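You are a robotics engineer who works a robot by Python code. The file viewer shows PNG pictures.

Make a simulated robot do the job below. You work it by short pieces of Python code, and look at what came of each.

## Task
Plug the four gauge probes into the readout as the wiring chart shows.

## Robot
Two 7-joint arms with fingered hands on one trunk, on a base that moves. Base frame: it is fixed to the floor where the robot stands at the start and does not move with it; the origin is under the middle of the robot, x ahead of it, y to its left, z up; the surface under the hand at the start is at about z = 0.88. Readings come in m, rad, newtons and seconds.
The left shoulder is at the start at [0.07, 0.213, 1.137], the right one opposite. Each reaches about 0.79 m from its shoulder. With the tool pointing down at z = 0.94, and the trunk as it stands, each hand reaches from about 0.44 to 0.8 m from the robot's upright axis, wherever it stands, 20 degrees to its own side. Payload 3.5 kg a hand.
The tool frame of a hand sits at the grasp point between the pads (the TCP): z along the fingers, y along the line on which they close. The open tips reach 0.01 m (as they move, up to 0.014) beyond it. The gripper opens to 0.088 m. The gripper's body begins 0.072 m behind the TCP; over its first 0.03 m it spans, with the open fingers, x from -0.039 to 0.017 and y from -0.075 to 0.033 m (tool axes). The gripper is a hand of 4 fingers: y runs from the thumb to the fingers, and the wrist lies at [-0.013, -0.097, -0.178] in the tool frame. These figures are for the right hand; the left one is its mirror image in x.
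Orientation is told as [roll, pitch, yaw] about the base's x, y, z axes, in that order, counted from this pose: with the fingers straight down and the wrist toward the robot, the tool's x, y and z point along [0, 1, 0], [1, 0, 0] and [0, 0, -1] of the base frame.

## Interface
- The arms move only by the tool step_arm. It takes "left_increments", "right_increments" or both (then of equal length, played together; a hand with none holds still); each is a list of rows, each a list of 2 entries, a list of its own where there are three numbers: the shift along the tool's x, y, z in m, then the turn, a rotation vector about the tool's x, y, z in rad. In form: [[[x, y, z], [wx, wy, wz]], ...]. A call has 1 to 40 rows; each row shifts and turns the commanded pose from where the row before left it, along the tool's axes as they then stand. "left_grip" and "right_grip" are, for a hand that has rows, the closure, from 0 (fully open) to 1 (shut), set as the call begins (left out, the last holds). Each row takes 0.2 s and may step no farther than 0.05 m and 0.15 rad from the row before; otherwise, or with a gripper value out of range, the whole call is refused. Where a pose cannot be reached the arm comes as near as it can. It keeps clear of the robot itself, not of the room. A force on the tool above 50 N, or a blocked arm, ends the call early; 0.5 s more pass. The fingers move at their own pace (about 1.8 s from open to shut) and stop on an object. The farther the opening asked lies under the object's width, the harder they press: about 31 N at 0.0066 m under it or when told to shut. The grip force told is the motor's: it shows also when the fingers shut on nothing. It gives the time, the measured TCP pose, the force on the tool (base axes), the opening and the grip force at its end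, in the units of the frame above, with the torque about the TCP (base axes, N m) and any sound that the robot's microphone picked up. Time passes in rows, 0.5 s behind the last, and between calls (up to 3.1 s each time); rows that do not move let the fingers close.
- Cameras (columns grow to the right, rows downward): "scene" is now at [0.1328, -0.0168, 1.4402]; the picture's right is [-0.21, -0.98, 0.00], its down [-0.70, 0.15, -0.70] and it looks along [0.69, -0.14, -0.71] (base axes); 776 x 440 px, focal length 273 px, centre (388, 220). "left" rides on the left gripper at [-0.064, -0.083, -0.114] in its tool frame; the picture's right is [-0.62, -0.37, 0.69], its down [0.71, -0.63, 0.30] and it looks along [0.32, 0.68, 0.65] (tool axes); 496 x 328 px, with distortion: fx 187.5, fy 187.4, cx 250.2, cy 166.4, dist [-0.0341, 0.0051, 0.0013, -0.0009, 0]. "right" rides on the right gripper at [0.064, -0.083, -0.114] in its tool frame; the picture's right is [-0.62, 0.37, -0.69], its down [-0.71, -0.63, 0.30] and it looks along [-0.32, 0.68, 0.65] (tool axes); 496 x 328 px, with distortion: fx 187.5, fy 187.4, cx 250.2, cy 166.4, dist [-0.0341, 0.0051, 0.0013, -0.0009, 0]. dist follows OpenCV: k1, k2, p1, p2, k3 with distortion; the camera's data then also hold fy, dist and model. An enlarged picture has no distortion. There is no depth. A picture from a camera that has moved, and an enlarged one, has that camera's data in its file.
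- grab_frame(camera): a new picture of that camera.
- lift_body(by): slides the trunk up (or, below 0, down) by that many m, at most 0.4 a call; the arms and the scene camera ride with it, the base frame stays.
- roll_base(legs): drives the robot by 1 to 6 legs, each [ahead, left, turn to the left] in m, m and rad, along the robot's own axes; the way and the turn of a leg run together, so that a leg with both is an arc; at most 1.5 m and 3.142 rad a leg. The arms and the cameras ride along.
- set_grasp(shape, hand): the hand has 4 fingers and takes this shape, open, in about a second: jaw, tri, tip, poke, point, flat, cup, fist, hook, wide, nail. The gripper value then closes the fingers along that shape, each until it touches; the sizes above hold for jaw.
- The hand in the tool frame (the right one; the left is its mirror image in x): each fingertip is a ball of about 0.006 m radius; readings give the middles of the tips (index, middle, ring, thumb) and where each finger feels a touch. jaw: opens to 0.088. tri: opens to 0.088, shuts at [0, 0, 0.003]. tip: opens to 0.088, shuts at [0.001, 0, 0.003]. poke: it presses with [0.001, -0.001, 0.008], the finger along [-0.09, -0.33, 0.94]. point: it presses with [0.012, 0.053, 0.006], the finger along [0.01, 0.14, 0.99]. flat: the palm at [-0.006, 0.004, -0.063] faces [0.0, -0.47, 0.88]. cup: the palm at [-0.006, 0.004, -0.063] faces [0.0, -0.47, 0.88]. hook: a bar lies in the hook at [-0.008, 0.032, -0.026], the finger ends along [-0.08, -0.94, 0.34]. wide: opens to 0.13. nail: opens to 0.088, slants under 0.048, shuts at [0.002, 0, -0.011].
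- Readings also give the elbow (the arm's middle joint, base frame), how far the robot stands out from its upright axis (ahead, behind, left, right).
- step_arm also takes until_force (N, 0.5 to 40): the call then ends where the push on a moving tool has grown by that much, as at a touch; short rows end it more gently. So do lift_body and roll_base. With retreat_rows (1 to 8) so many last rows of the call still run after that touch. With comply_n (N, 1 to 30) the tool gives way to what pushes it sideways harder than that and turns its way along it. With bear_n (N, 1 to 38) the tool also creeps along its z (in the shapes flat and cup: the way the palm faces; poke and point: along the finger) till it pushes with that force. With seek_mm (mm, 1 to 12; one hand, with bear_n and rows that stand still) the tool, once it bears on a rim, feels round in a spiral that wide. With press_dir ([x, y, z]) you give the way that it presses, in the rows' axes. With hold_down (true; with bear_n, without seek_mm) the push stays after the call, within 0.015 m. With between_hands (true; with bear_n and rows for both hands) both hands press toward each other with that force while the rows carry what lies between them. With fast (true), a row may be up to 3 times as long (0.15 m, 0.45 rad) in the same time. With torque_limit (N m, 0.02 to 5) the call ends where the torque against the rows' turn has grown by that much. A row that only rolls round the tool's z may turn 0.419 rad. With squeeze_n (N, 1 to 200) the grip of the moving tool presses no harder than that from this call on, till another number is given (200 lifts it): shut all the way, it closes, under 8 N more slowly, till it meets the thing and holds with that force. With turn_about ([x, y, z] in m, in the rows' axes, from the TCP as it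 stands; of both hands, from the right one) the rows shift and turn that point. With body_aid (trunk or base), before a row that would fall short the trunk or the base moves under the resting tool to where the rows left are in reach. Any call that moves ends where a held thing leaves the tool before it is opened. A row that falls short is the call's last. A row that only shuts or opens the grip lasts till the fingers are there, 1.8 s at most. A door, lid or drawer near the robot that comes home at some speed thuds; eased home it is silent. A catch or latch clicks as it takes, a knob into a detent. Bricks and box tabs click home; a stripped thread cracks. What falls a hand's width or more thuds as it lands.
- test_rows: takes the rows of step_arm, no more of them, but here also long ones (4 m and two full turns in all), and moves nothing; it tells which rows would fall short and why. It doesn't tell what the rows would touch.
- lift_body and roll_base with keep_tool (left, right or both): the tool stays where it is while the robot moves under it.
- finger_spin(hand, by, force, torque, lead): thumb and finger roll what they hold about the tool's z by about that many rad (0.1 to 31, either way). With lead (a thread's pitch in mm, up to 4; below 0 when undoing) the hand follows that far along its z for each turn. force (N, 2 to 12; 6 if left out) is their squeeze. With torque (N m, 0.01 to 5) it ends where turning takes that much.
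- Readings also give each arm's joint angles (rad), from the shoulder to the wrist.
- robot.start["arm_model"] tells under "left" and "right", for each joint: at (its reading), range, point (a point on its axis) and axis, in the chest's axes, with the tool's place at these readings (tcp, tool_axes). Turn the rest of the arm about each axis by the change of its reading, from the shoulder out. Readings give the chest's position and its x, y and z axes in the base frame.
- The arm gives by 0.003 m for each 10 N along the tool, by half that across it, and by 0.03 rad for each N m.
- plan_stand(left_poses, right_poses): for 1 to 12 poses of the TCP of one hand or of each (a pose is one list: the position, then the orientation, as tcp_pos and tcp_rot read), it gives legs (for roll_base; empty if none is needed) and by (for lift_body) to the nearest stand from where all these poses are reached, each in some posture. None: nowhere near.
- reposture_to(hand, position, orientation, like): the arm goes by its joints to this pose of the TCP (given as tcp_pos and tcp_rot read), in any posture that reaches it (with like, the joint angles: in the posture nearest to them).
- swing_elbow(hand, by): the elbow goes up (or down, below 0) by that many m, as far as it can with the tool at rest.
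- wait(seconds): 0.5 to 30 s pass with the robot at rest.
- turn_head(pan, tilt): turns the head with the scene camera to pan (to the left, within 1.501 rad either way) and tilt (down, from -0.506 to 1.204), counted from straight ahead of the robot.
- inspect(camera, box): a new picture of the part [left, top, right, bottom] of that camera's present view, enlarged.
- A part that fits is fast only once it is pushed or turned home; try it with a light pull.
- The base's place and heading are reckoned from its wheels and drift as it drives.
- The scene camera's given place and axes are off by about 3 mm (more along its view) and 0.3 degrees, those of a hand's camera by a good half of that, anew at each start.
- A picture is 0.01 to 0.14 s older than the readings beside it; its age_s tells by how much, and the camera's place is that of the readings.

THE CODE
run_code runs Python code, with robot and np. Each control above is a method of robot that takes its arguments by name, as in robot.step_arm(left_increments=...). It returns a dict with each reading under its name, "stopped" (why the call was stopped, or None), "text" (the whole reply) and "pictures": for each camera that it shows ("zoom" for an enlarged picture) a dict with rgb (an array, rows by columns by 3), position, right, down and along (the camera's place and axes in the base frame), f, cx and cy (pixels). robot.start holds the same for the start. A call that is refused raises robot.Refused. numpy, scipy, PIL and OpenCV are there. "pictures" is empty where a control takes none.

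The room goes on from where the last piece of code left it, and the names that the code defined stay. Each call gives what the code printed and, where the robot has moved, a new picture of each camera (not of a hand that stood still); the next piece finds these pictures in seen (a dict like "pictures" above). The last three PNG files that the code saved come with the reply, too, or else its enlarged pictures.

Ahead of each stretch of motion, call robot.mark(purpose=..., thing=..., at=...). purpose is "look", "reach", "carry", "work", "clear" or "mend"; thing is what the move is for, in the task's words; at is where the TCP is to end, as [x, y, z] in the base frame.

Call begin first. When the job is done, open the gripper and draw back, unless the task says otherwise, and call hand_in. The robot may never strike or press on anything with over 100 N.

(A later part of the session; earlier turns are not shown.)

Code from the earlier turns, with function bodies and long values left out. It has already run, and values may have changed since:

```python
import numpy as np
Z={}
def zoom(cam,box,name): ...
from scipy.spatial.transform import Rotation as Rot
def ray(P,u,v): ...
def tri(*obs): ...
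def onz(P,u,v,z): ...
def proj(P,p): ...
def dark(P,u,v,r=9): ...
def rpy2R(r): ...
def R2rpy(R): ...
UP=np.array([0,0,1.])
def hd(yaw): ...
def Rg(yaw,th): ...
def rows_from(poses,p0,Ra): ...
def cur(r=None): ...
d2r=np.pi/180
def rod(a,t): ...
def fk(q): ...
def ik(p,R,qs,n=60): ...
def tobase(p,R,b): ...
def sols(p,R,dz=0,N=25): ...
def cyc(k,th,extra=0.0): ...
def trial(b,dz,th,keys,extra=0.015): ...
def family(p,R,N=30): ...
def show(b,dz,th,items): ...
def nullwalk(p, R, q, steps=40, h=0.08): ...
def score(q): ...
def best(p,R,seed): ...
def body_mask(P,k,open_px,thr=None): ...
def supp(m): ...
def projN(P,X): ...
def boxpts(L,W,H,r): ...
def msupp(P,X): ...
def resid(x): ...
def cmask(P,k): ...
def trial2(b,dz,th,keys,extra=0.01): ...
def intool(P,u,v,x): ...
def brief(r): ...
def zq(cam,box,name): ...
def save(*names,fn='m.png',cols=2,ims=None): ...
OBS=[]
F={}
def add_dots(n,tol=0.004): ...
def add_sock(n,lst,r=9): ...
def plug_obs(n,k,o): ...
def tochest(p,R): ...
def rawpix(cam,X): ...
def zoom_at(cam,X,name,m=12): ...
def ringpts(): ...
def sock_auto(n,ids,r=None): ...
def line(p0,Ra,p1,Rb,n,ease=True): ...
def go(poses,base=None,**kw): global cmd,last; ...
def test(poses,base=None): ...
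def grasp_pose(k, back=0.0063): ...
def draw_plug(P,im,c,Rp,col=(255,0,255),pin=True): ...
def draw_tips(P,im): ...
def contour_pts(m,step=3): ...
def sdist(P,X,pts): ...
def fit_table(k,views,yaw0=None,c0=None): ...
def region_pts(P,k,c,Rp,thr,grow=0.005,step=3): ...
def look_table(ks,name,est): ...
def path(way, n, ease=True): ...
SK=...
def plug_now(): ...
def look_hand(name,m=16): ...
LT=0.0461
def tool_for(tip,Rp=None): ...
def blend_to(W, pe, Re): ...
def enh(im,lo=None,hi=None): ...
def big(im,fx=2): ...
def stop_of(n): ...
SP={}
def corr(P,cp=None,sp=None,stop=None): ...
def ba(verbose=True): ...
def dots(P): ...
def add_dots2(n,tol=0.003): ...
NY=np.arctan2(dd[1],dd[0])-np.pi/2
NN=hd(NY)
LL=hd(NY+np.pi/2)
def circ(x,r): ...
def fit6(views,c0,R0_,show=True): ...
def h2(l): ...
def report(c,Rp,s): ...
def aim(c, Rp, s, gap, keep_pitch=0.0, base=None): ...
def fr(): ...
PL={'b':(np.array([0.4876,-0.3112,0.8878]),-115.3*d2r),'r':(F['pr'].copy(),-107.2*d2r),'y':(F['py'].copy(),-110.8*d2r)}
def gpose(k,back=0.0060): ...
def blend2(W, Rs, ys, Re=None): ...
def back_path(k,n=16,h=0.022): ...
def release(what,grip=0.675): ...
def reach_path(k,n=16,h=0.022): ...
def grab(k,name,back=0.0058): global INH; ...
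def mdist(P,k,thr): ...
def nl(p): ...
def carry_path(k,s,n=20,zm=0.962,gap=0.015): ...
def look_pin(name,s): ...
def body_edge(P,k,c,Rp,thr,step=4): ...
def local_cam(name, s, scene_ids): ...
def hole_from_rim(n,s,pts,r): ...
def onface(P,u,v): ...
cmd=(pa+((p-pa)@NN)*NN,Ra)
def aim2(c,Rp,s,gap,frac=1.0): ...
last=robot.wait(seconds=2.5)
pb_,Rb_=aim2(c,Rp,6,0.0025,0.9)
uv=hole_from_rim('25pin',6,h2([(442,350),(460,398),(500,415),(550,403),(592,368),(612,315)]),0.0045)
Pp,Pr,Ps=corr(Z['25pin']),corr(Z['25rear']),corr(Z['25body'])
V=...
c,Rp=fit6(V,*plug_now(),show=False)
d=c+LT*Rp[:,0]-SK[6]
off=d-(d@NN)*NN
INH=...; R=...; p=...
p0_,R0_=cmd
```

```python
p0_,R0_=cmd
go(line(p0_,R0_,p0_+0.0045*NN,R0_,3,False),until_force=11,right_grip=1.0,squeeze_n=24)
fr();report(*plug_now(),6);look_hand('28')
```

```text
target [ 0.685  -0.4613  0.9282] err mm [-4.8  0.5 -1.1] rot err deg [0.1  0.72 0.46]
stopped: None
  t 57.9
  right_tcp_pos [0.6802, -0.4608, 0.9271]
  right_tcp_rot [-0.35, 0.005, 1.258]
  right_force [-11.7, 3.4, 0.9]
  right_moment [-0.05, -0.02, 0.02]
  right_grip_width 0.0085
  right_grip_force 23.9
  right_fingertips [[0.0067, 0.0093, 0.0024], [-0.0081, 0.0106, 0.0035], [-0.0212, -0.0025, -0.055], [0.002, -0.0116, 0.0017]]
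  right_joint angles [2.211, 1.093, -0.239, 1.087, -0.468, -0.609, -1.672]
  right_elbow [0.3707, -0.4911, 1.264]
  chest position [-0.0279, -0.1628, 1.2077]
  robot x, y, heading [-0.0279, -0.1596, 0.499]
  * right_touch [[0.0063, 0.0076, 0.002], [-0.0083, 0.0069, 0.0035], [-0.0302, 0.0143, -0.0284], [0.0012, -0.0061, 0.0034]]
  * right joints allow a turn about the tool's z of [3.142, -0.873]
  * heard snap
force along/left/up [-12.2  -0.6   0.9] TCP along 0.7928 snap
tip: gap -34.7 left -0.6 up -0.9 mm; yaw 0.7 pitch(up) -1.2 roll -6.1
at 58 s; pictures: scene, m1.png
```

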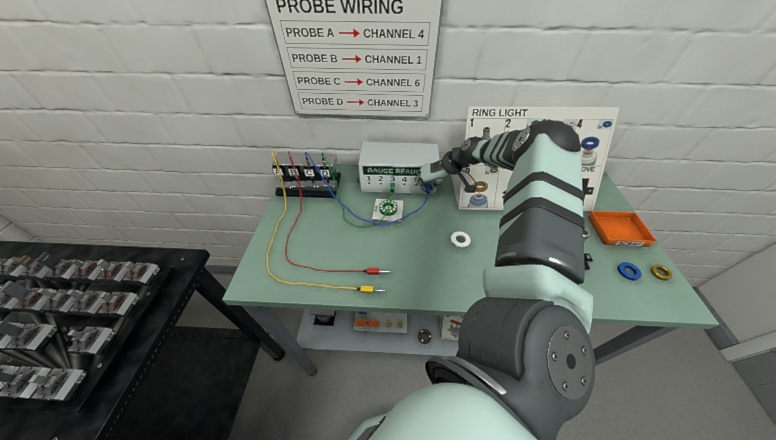

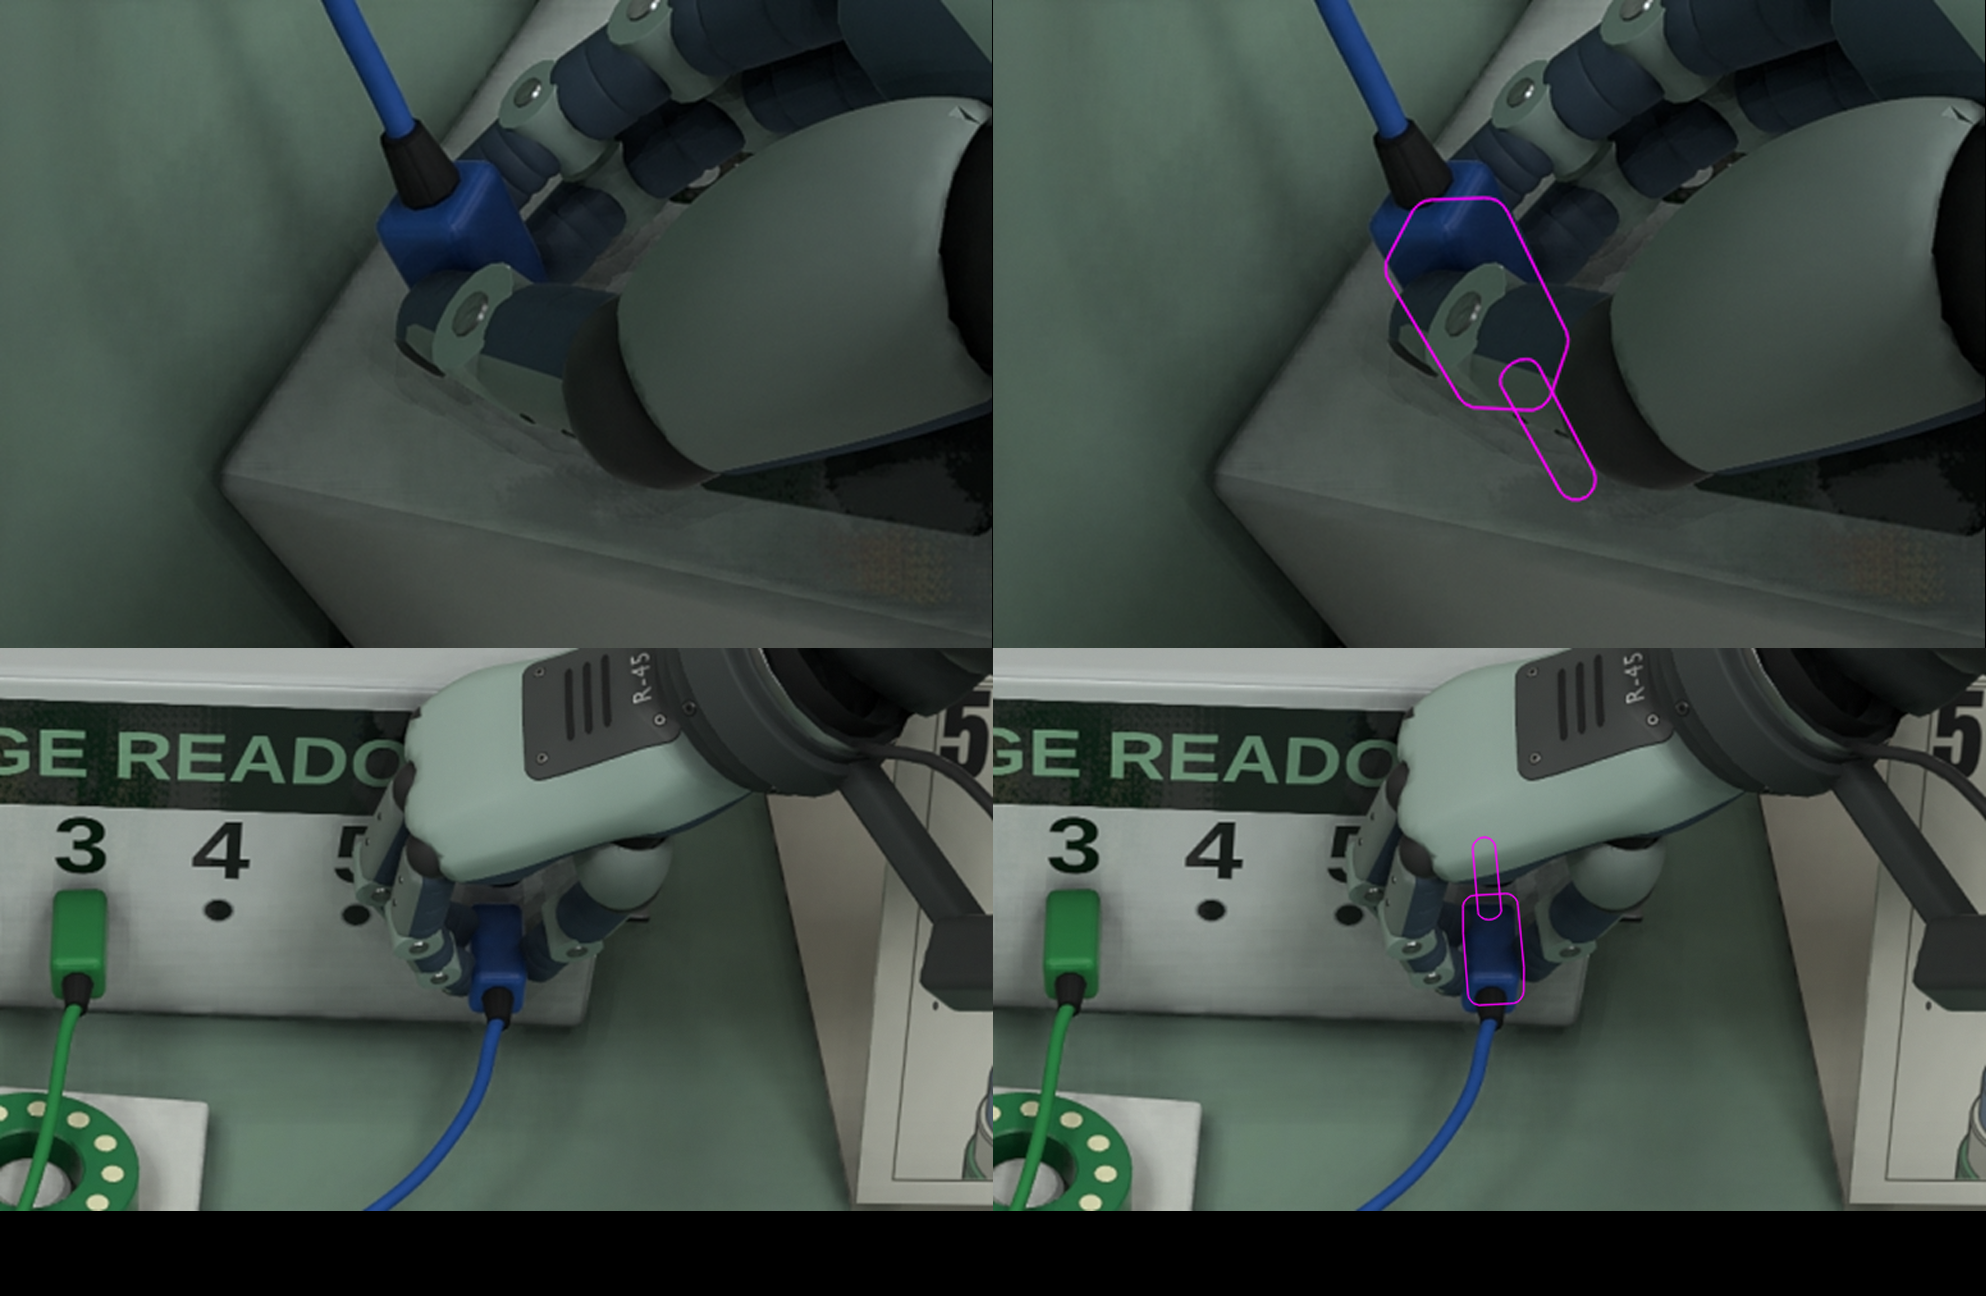

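```python
def depth_check(k,s,name):
    # axial place of a seated plug from the head camera: offset of its outline from the fully seated one
    c=SK[s]-0.0161*NN;zoom_at('scene',[c-0.026*NN,c+0.016*NN],name+'d',9);P=corr(Z[name+'d']);im=enh(P['rgb']);draw_plug(P,im,c,rod(UP,NY),pin=False);save(ims=[im],fn='m2.png')
p0_,R0_=cmd
go(line(p0_,R0_,p0_-0.009*NN,R0_,3,False));fr();depth_check('b',6,'29')
```

```text
target [ 0.6764 -0.4584  0.9282] err mm [-1.1 -0.9 -1.4] rot err deg [0.18 0.39 0.06]
stopped: None
  t 59.7
  right_tcp_pos [0.6753, -0.4593, 0.9268]
  right_tcp_rot [-0.355, 0.002, 1.251]
  right_force [-0.6, -2.0, -1.6]
  right_moment [0.01, 0.01, -0.07]
  right_grip_width 0.0076
  right_grip_force 24.3
  right_fingertips [[0.0066, 0.0093, 0.0031], [-0.0084, 0.0118, 0.0035], [-0.0212, -0.0025, -0.055], [-0.0027, -0.01, 0.0017]]
  right_joint angles [2.285, 1.08, -0.314, 1.159, -0.466, -0.562, -1.684]
  right_elbow [0.3666, -0.491, 1.2704]
  chest position [-0.0248, -0.164, 1.2065]
  robot x, y, heading [-0.0278, -0.1597, 0.499]
  * right_touch [[0.0065, 0.0085, 0.0023], [-0.0085, 0.0075, 0.0032], None, [-0.0011, -0.0069, 0.0017]]
  * right joints allow a turn about the tool's z of [3.316, -2.793]
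force along/left/up [ 0.1 -2.1 -1.6] TCP along 0.7877 None
at 60 s; pictures: scene, right, m2.png
```

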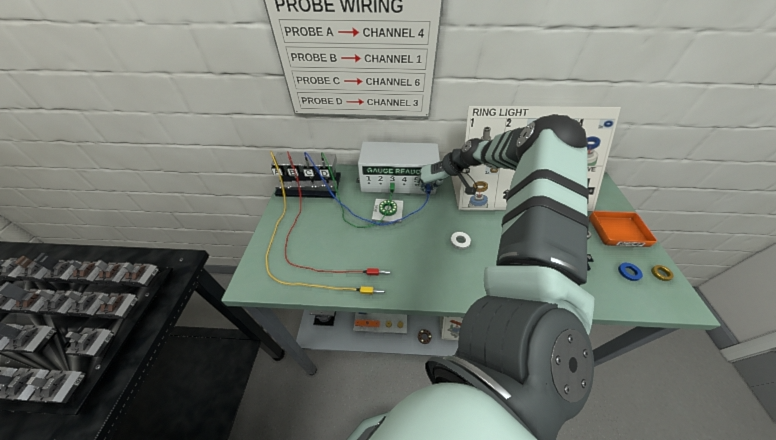

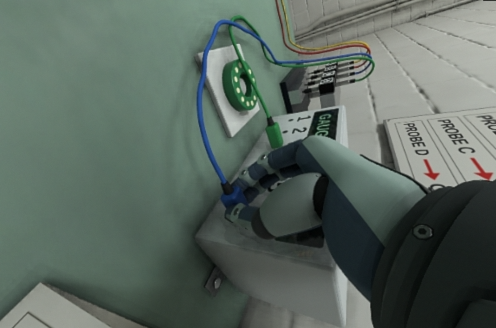

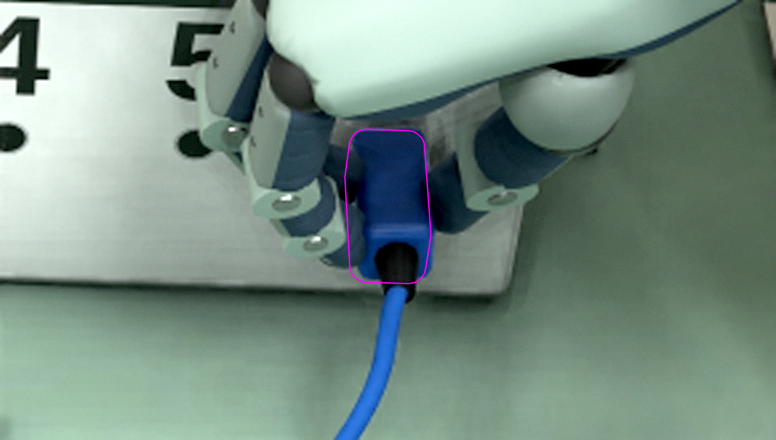

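```python
p0_,R0_=cmd
go(line(p0_,R0_,p0_-0.003*NN,R0_,2,False),until_force=6);fr();depth_check('b',6,'30')
```

```text
target [ 0.6736 -0.4574  0.9282] err mm [ 1.5 -1.4 -1.2] rot err deg [ 0.05  0.19 -0.11]
stopped: None
  t 60.3
  right_tcp_pos [0.6751, -0.4588, 0.927]
  right_tcp_rot [-0.359, 0.003, 1.248]
  right_force [2.8, -3.5, -1.3]
  right_moment [0.04, 0.02, -0.09]
  right_grip_width 0.0072
  right_grip_force 23.9
  right_fingertips [[0.0066, 0.0093, 0.0031], [-0.0085, 0.0108, 0.0046], [-0.0212, -0.0025, -0.055], [-0.0031, -0.0116, 0.0014]]
  right_joint angles [2.295, 1.079, -0.325, 1.169, -0.468, -0.555, -1.688]
  right_elbow [0.3632, -0.4917, 1.2739]
  chest position [-0.0225, -0.1638, 1.2071]
  robot x, y, heading [-0.0279, -0.1596, 0.499]
  * right_touch [[0.0061, 0.0079, 0.0019], [-0.0083, 0.0085, 0.0042], None, [-0.0024, -0.0072, 0.0026]]
  * right joints allow a turn about the tool's z of [3.316, -2.793]
force along/left/up [ 3.8 -2.4 -1.3] TCP along 0.7874 None
at 60 s; pictures: scene, m2.png
```

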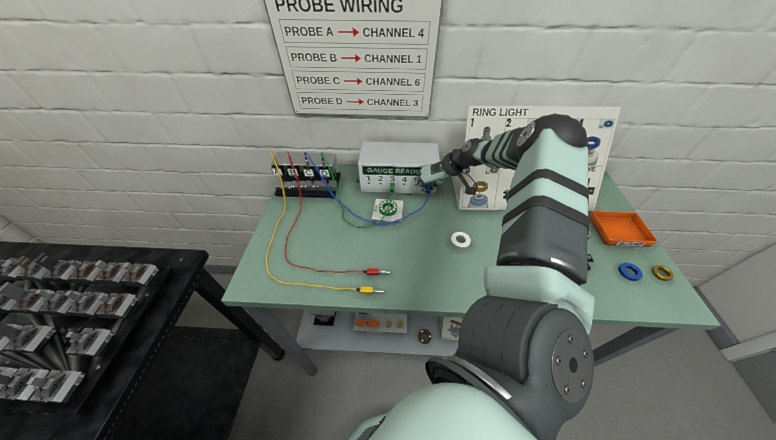

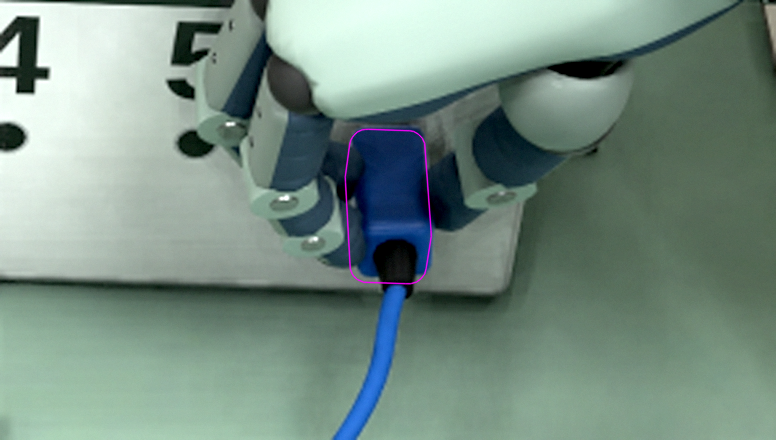

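```python
release('probe C plug (blue)')
zoom_at('scene',[PL['r'][0],PL['y'][0]],'31s',22);P=corr(Z['31s']);im=P['rgb'].copy()
for k,thr in (('r',0.12),('y',0.15)):
    c,y=PL[k];c1,y1=fit_table(k,[(P,region_pts(P,k,c,rod(UP,y),thr,grow=0.003),'body')],yaw0=y,c0=c);print(k,c1,y1/d2r,c,y/d2r);draw_plug(P,im,c1,rod(UP,y1))
save(ims=[im],fn='m1.png')
W=reach_path('r',18);print(np.linalg.norm(np.array(rows_from(W,*cmd)),axis=2).max(0));test(W+[gpose('r')])
```

```text
target [ 0.6623 -0.4535  0.9602] err mm [2.2 1.  0.2] rot err deg [0.05 0.37 0.41]
stopped: None
  t 62.4
  right_tcp_pos [0.6645, -0.4525, 0.9604]
  right_tcp_rot [-0.356, 0.004, 1.257]
  right_force [-1.1, 0.2, 0.3]
  right_moment [-0.02, 0.05, 0.05]
  right_grip_width 0.029
  right_grip_force 0.1
  right_fingertips [[0.0085, 0.0198, 0.0034], [-0.0068, 0.02, 0.0043], [-0.0211, -0.006, -0.0461], [0.0, -0.0204, 0.0019]]
  right_joint angles [2.491, 1.016, -0.494, 1.288, -0.471, -0.548, -1.672]
  right_elbow [0.3515, -0.4917, 1.3073]
  chest position [-0.0253, -0.1623, 1.2075]
  robot x, y, heading [-0.0278, -0.1596, 0.499]
  * right joints allow a turn about the tool's z of [3.491, -2.618]
r [ 0.4571 -0.2234  0.8878] -108.14635603203163 [ 0.457  -0.2231  0.8878] -107.2
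y [ 0.4109 -0.1964  0.8877] -110.48981034071905 [ 0.4106 -0.1963  0.8877] -110.8
[0.0229 0.1145]
every row is in reach
at 62 s; pictures: scene, right, m1.png
```

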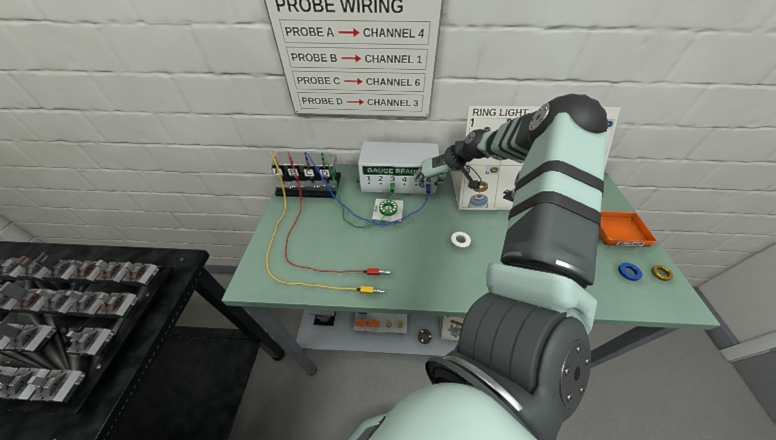

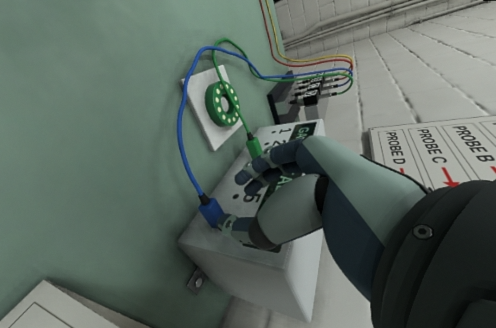

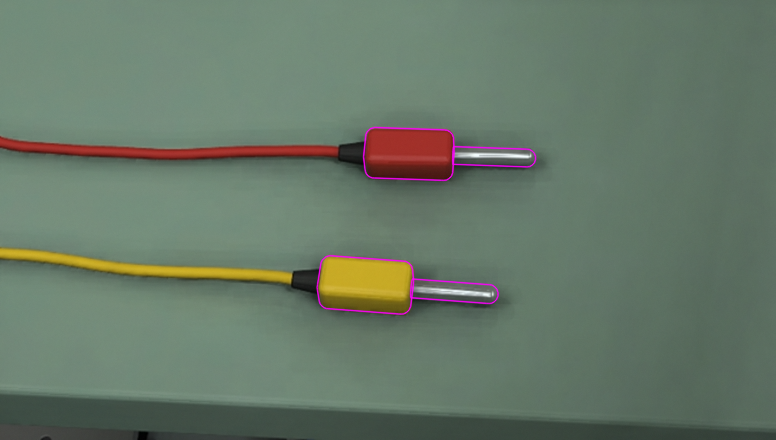

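```python
def grab(k,name,back=0.0058):
    global INH
    pg_,Rg_=gpose(k,back)
    go(line(*cmd,pg_,Rg_,3),until_force=4)
    if last['stopped'] and cur()[0][2]>0.8945: print('descent stopped high',last.get('right_touch'));return False
    go([cmd],right_grip=1.0,squeeze_n=16)
    o=look_table(k,name,[PL[k]]);c,y=o['s'+k];p,R=cur();INH=(R.T@(c-p),R.T@rod(UP,y));print('in hand',INH[0]);return True
PL['r']=(np.array([0.4571,-0.2232,0.8878]),-107.5*d2r)
W=reach_path('r',17,h=0.016)
robot.mark(purpose='reach',thing='probe B plug (red)',at=list(map(float,gpose('r')[0])))
go(W)
p,R=cur()
if not last['stopped'] and np.linalg.norm((p-W[-1][0])[:2])<0.003: grab('r','32')
```

```text
target [ 0.4589 -0.2175  0.9091] err mm [-0.  -1.9  0.1] rot err deg [-0.38  0.12  0.2 ]
stopped: None
  t 66.9
  right_tcp_pos [0.4589, -0.2194, 0.9092]
  right_tcp_rot [-0.356, 0.0, -0.302]
  right_force [-0.3, -0.7, 0.6]
  right_moment [0.01, -0.01, -0.02]
  right_grip_width 0.029
  right_grip_force 0.0
  right_fingertips [[0.0085, 0.0198, 0.0034], [-0.0068, 0.02, 0.0043], [-0.0211, -0.006, -0.0461], [0.0, -0.0204, 0.0019]]
  right_joint angles [2.187, -0.105, 0.264, 2.155, 0.876, 0.045, 0.915]
  right_elbow [0.3367, -0.1583, 1.3533]
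  chest position [-0.0258, -0.1603, 1.2064]
  robot x, y, heading [-0.0278, -0.1596, 0.499]
  * right joints allow a turn about the tool's z of [3.142, -4.363]
target [ 0.4588 -0.2177  0.8931] err mm [ 0.1 -1.5 -1. ] rot err deg [-0.38  0.12  0.2 ]
stopped: None
  t 67.9
  right_tcp_pos [0.4589, -0.2192, 0.8921]
  right_tcp_rot [-0.356, 0.0, -0.302]
  right_force [0.3, -0.5, 0.3]
  right_moment [-0.02, -0.03, 0.01]
  right_grip_width 0.029
  right_grip_force 0.0
  right_fingertips [[0.0085, 0.0198, 0.0034], [-0.0068, 0.02, 0.0043], [-0.0211, -0.006, -0.0461], [0.0, -0.0204, 0.0019]]
  right_joint angles [2.129, -0.115, 0.253, 2.128, 0.876, 0.068, 0.935]
  right_elbow [0.3477, -0.153, 1.3375]
  chest position [-0.0258, -0.1603, 1.2064]
  robot x, y, heading [-0.0278, -0.1596, 0.499]
  * right_touch [[0.0116, 0.0206, 0.0099], None, None, None]
  * right joints allow a turn about the tool's z of [3.142, -4.363]
target [ 0.4588 -0.2177  0.8931] err mm [-0.3 -1.3 -0.9] rot err deg [-0.38  0.12  0.2 ]
stopped: None
  t 69.2
  right_tcp_pos [0.4585, -0.219, 0.8922]
  right_tcp_rot [-0.356, 0.0, -0.302]
  right_force [-0.2, 0.4, 0.3]
  right_moment [0.01, 0.0, 0.01]
  right_grip_width 0.0108
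  right_grip_force 16.1
  right_fingertips [[0.0065, 0.0076, 0.0032], [-0.0078, 0.0083, 0.0032], [-0.0211, -0.006, -0.0461], [-0.0001, -0.0164, 0.0019]]
  right_joint angles [2.131, -0.115, 0.255, 2.129, 0.876, 0.068, 0.935]
  right_elbow [0.3477, -0.1521, 1.3396]
  chest position [-0.0259, -0.1603, 1.2064]
  robot x, y, heading [-0.0278, -0.1596, 0.499]
  * left_mean force [0.22, 0.13, -0.13]
  * right_mean force [0.45, -0.33, 0.79]
  * right_touch [[0.0084, 0.0038, 0.003], [-0.0063, 0.0041, 0.0028], None, [-0.0003, -0.0106, 0.0017]]
  * right joints allow a turn about the tool's z of [3.142, -4.363]
32r r [ 0.4545 -0.217   0.8878] -108.6
32s r [ 0.4526 -0.222   0.8878] -107.1
in hand [-0.0028 -0.0048  0.0057]
at 69 s; pictures: scene, right, m1.png
```

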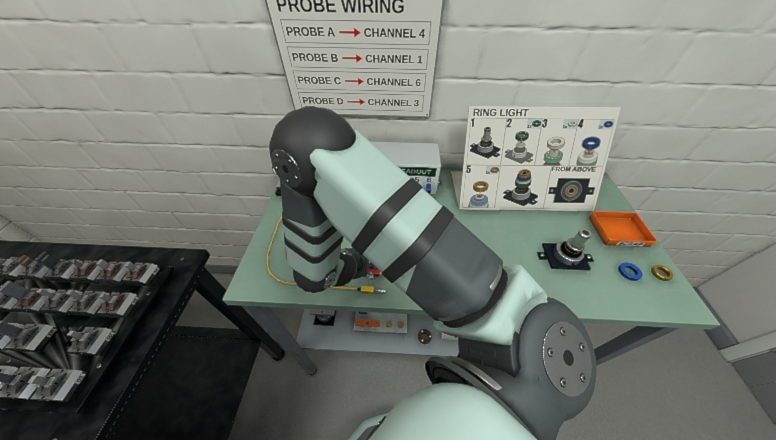

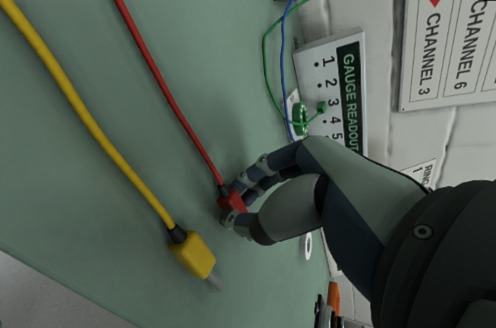

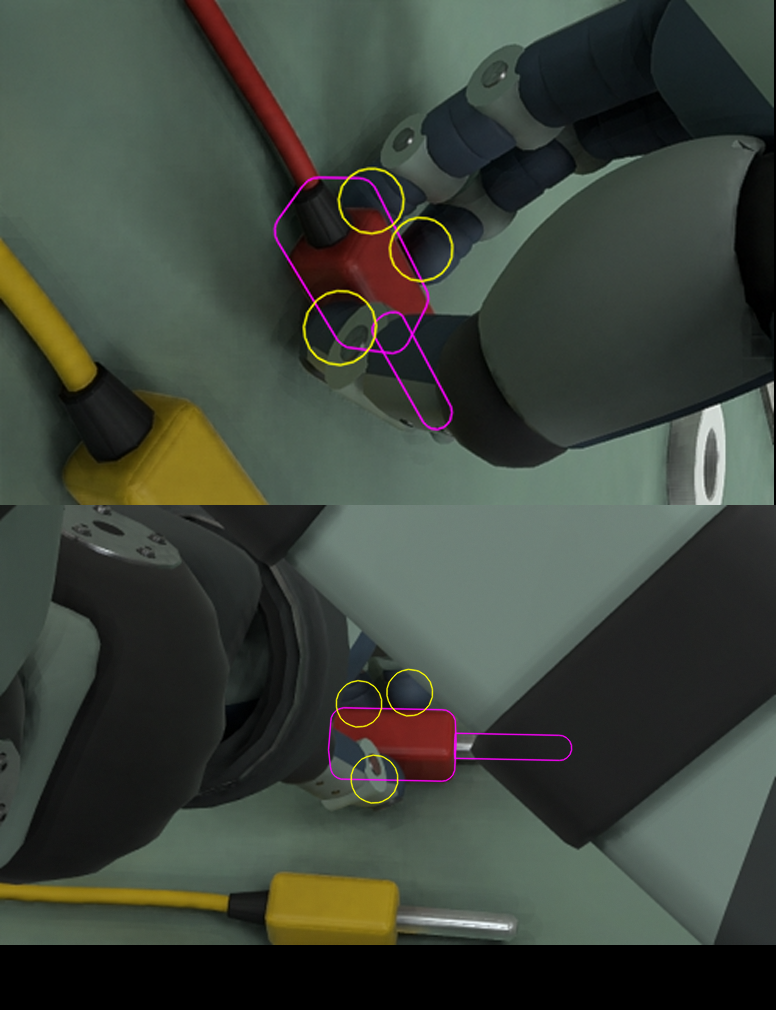

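```python
INH=(np.array([-0.003,-0.0015,0.0062]),INH[1])
W=carry_path('r',1,21,gap=0.008);print(np.linalg.norm(np.array(rows_from(W,*cmd)),axis=2).max(0));test(W+[(W[-1][0]+0.045*NN,W[-1][1])])
robot.mark(purpose='carry',thing='probe B plug (red)',at=list(map(float,W[-1][0])))
go(W)
look_pin('33',1);report(*plug_now(),1)
```

```text
[0.0203 0.1195]
every row is in reach
target [ 0.7026 -0.2653  0.9263] err mm [ 0.6  0.3 -1.3] rot err deg [0.11 0.33 0.12]
stopped: None
  t 74.6
  right_tcp_pos [0.7032, -0.265, 0.925]
  right_tcp_rot [-0.35, 0.0, 1.24]
  right_force [-0.5, 0.0, 0.6]
  right_moment [-0.03, 0.0, -0.01]
  right_grip_width 0.0079
  right_grip_force 11.2
  right_fingertips [[0.0069, 0.0087, 0.004], [-0.0082, 0.0066, 0.0026], [-0.0209, -0.0042, -0.0548], [0.0003, -0.0154, 0.0012]]
  right_joint angles [2.087, 0.648, -0.169, 1.304, -0.454, -0.22, -1.34]
  right_elbow [0.4133, -0.372, 1.2981]
  chest position [-0.0251, -0.1615, 1.2072]
  robot x, y, heading [-0.0278, -0.1596, 0.499]
  * right_touch [[0.0082, 0.0046, 0.0033], [-0.008, 0.0046, 0.0023], None, [0.0002, -0.0115, 0.0024]]
  * right joints allow a turn about the tool's z of [2.618, -1.047]
tip: gap 7.6 left 0.6 up -1.6 mm; yaw 0.1 pitch(up) -0.3 roll 0.0
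at 75 s; pictures: scene, right, m1.png, m2.png, m3.png
```

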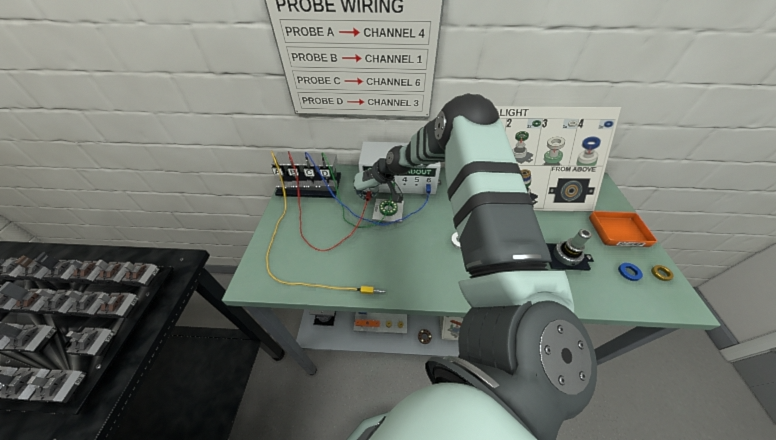

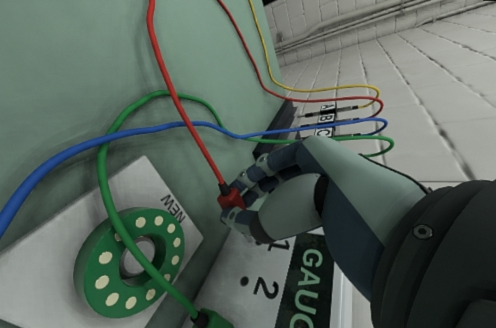

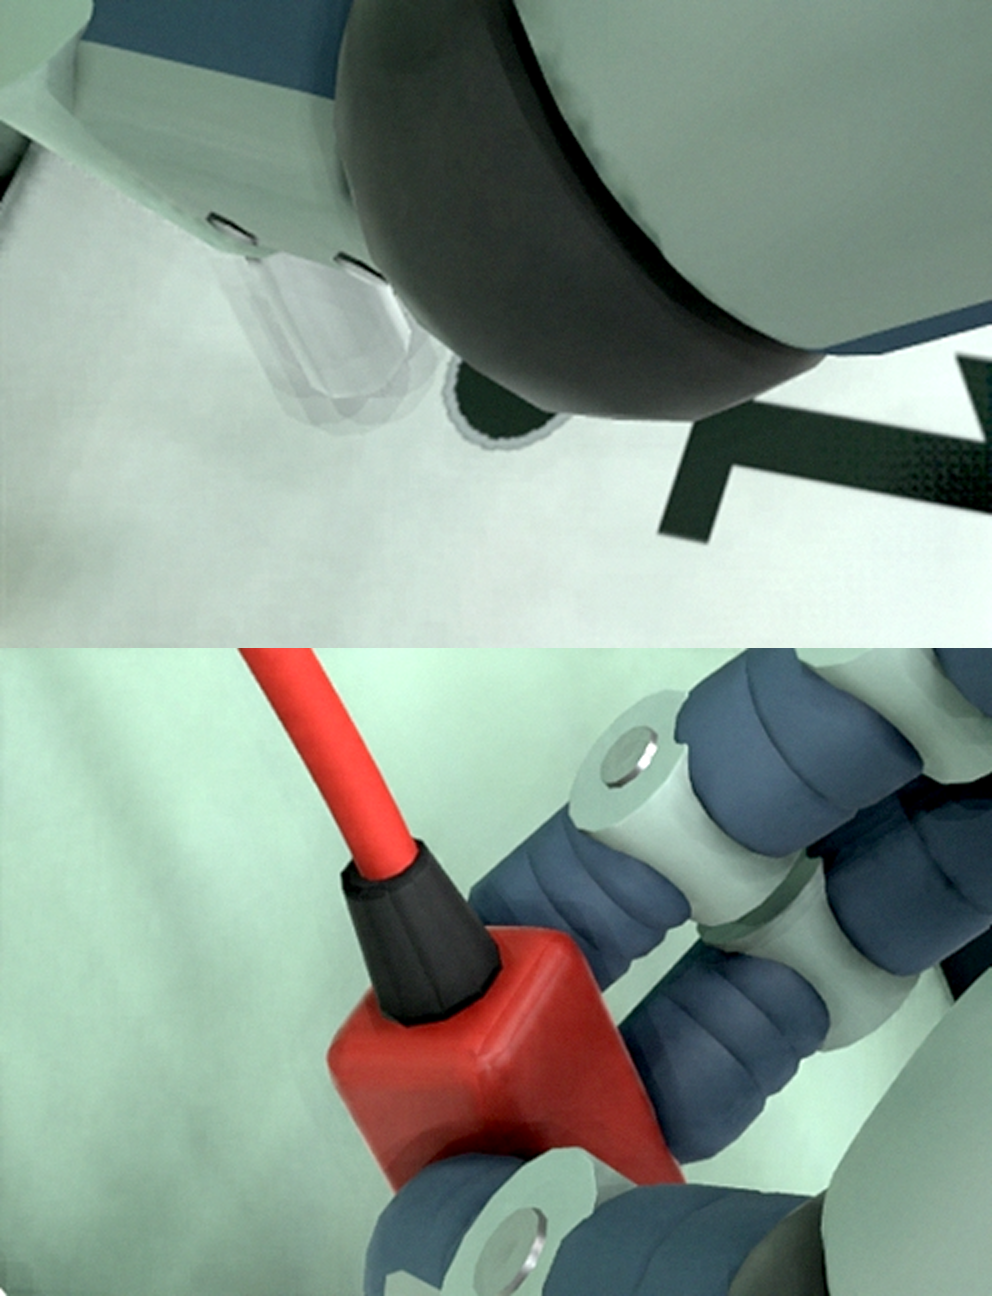

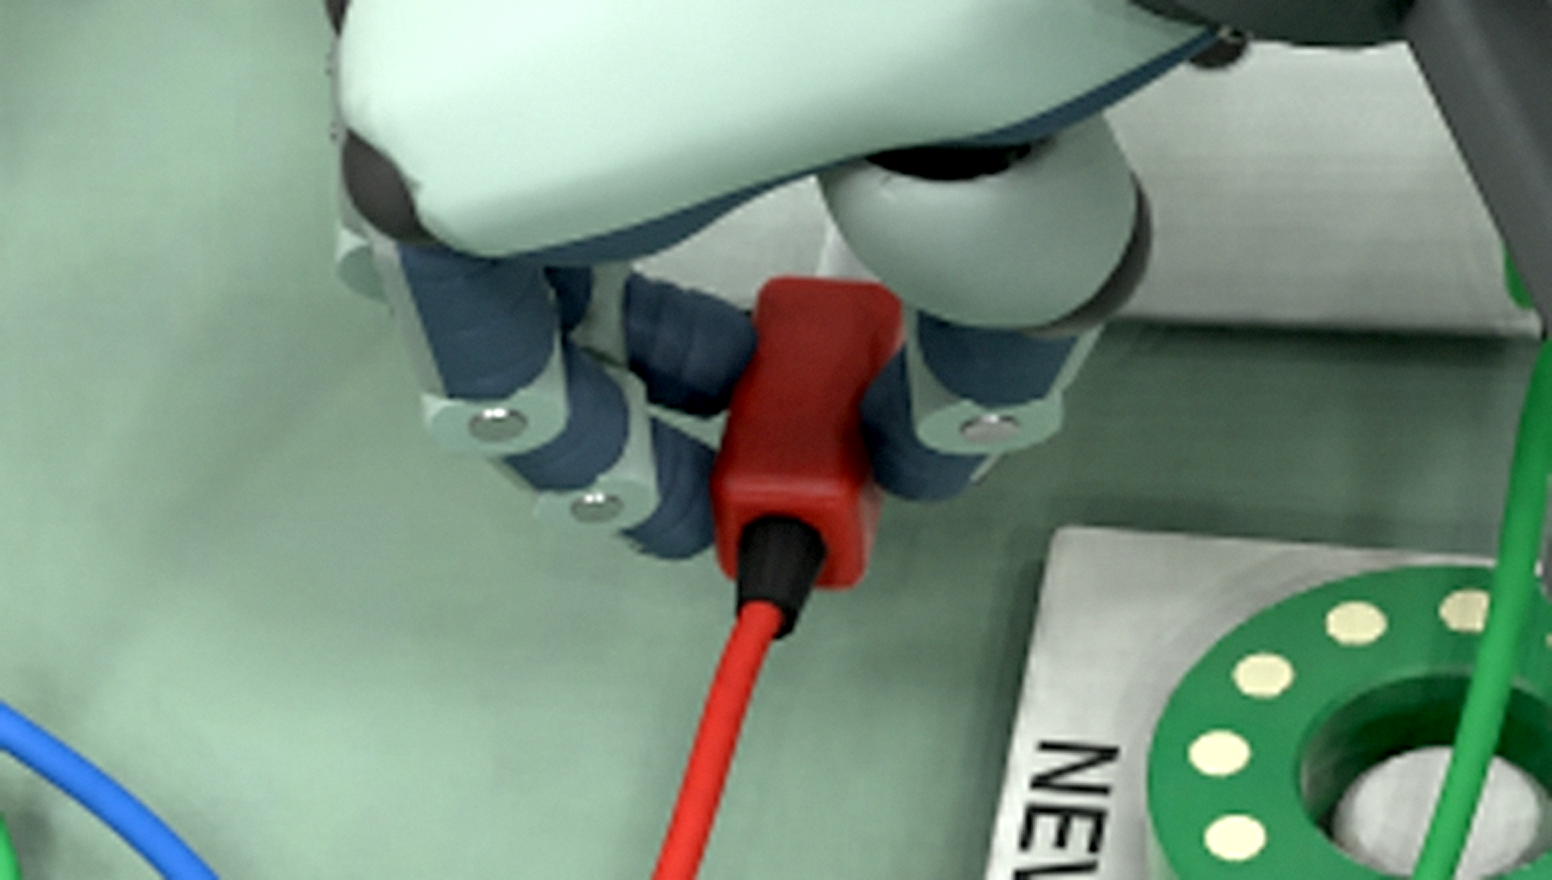

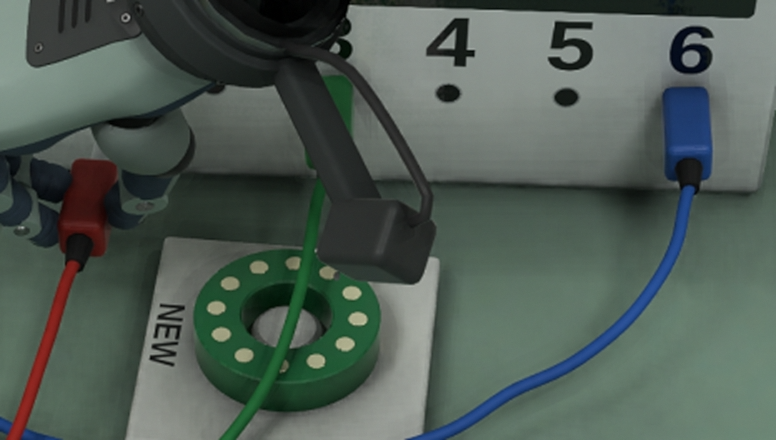

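```python
zoom_at('right',[F['s2']],'33rs',16);sock_auto('33rs',[2])
uv=hole_from_rim('33pin',1,h2([(443,395),(455,428),(480,447),(510,449),(545,438),(568,415)]),0.0045);OBS.append(('33pin','s1',uv[0],uv[1],0.0009*Z['33pin']['f']));sock_auto('33s',[4,5]);add_dots2('33s');ba(False)
for i in (1,3,4,6): SK[i]=F['s%d'%i].copy()
print(SP['33r']*1000,SP['33s']*1000)
Pp,Pr,Ps=corr(Z['33pin']),corr(Z['33rear']),corr(Z['33body'])
V=[(Pp,h2([(260,262),(290,330),(318,385),(340,399),(375,395),(400,370),(411,335),(400,305)]),'pin',0.0003),
(Pr,h2([(372,342),(345,378),(327,412),(358,475),(395,540),(490,279),(530,278),(567,285),(585,312),(615,378),(650,455),(684,532)]),'body',0.0003),
(Pr,h2([(341,228),(360,295),(378,355),(424,194),(462,250),(498,305)]),'boot',0.0005),
(Ps,h2([(775,278),(830,278),(885,283),(902,305),(880,500),(868,560),(855,588),(825,588),(722,560),(713,490),(735,400),(756,300)]),'body',0.0004),
(Ps,h2([(740,545),(736,610),(825,550),(796,625)]),'boot',0.0005)]
c,Rp=fit6(V,*plug_now());report(c,Rp,1);report(*plug_now(),1)
```

```text
33rs 2 [246.  158.9] 241.1 162.9 5915
hole shift mm [-0.1909 -0.3522]
33s 4 [447.8  93.4] 447.9 92.9 331
33s 5 [565.9  97.7] 565.8 97.0 344
33s 10 [np.float64(0.4), np.float64(0.1), np.float64(0.1), np.float64(0.3), np.float64(0.1), np.float64(0.3), np.float64(0.1), np.float64(0.3), np.float64(0.2), np.float64(0.2)]
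[ 0.1604 -0.0272  0.1618  0.1743  0.5516 -0.1043] [ 0.0005  0.0066  0.0058 -0.1308 -0.0054  0.0706]
x [-0.0022 -0.0039 -0.0015 -0.0161  0.0024 -0.0648 -0.0239 -0.024 ] rms 0.63 tip sd mm [0.2461 0.3143]
tip: gap 9.9 left -6.0 up -3.2 mm; yaw -3.6 pitch(up) -0.4 roll -0.9
tip: gap 7.5 left 0.8 up -1.6 mm; yaw 0.1 pitch(up) -0.3 roll 0.0
at 75 s; pictures: m1.png
```

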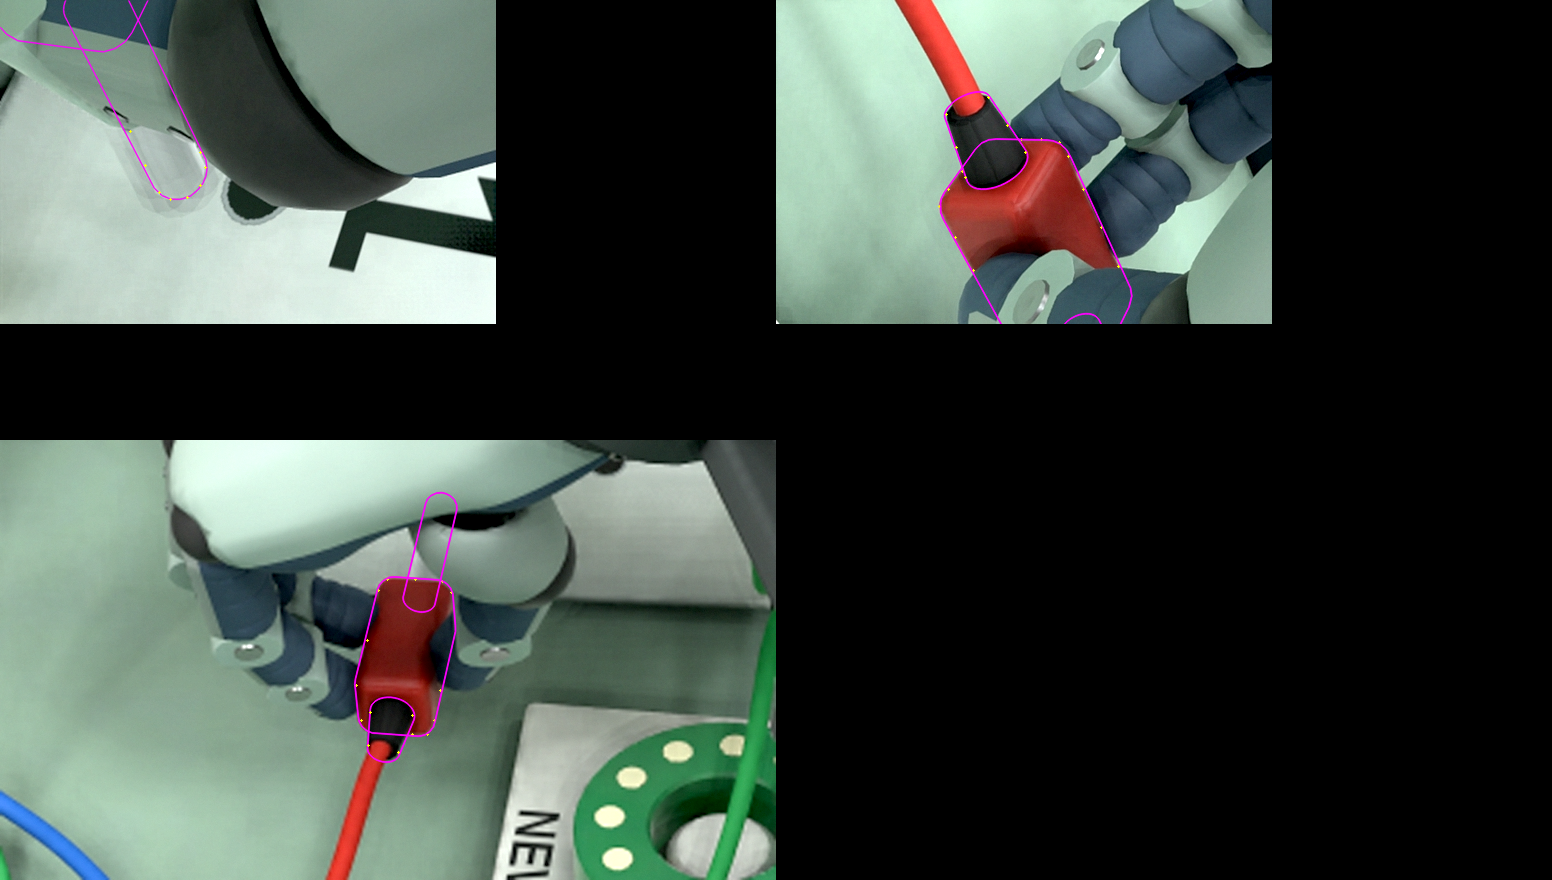

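```python
def aim3(c,Rp,s,gap,frac=1.0,w=0.5):
    a=Rp[:,0];D=Rot.from_rotvec(frac*np.cross(a,NN)).as_matrix();tip=c+LT*a;p=w*cur()[0]+(1-w)*cmd[0]
    return SK[s]-gap*NN+D@(p-tip),D@cmd[1]
p,R=cur();INH=(R.T@(c-p),R.T@Rp);print(INH[0])
pb_,Rb_=aim3(c,Rp,1,0.0035)
robot.mark(purpose='work',thing='probe B plug (red) into channel 1',at=list(map(float,pb_+0.034*NN)))
go(line(*cmd,pb_,Rb_,3,False))
fr();report(*plug_now(),1);look_pin('34',1)
```

```text
[-0.0004 -0.0054  0.0068]
target [ 0.7094 -0.2643  0.9284] err mm [-0.   0.1 -0.1] rot err deg [0.13 0.19 0.08]
stopped: None
  t 75.8
  right_tcp_pos [0.7094, -0.2642, 0.9283]
  right_tcp_rot [-0.36, -0.001, 1.302]
  right_force [-0.4, -0.4, -0.4]
  right_moment [0.0, -0.01, 0.02]
  right_grip_width 0.0078
  right_grip_force 11.5
  right_fingertips [[0.0069, 0.0087, 0.004], [-0.0082, 0.0066, 0.0026], [-0.0209, -0.0042, -0.0548], [0.0003, -0.0154, 0.0012]]
  right_joint angles [2.058, 0.654, -0.159, 1.239, -0.494, -0.278, -1.367]
  right_elbow [0.4157, -0.3705, 1.2896]
  chest position [-0.0252, -0.1615, 1.2072]
  robot x, y, heading [-0.0278, -0.1596, 0.499]
  * right_touch [[0.0079, 0.0045, 0.0029], [-0.0083, 0.0041, 0.0027], None, [0.0004, -0.011, 0.0036]]
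  * right joints allow a turn about the tool's z of [2.618, -1.047]
force along/left/up [-0.2 -0.5 -0.4] TCP along 0.7567 None
tip: gap 3.8 left -0.2 up 0.6 mm; yaw -0.0 pitch(up) 0.1 roll -0.9
at 76 s; pictures: scene, right, m1.png, m2.png, m3.png
```

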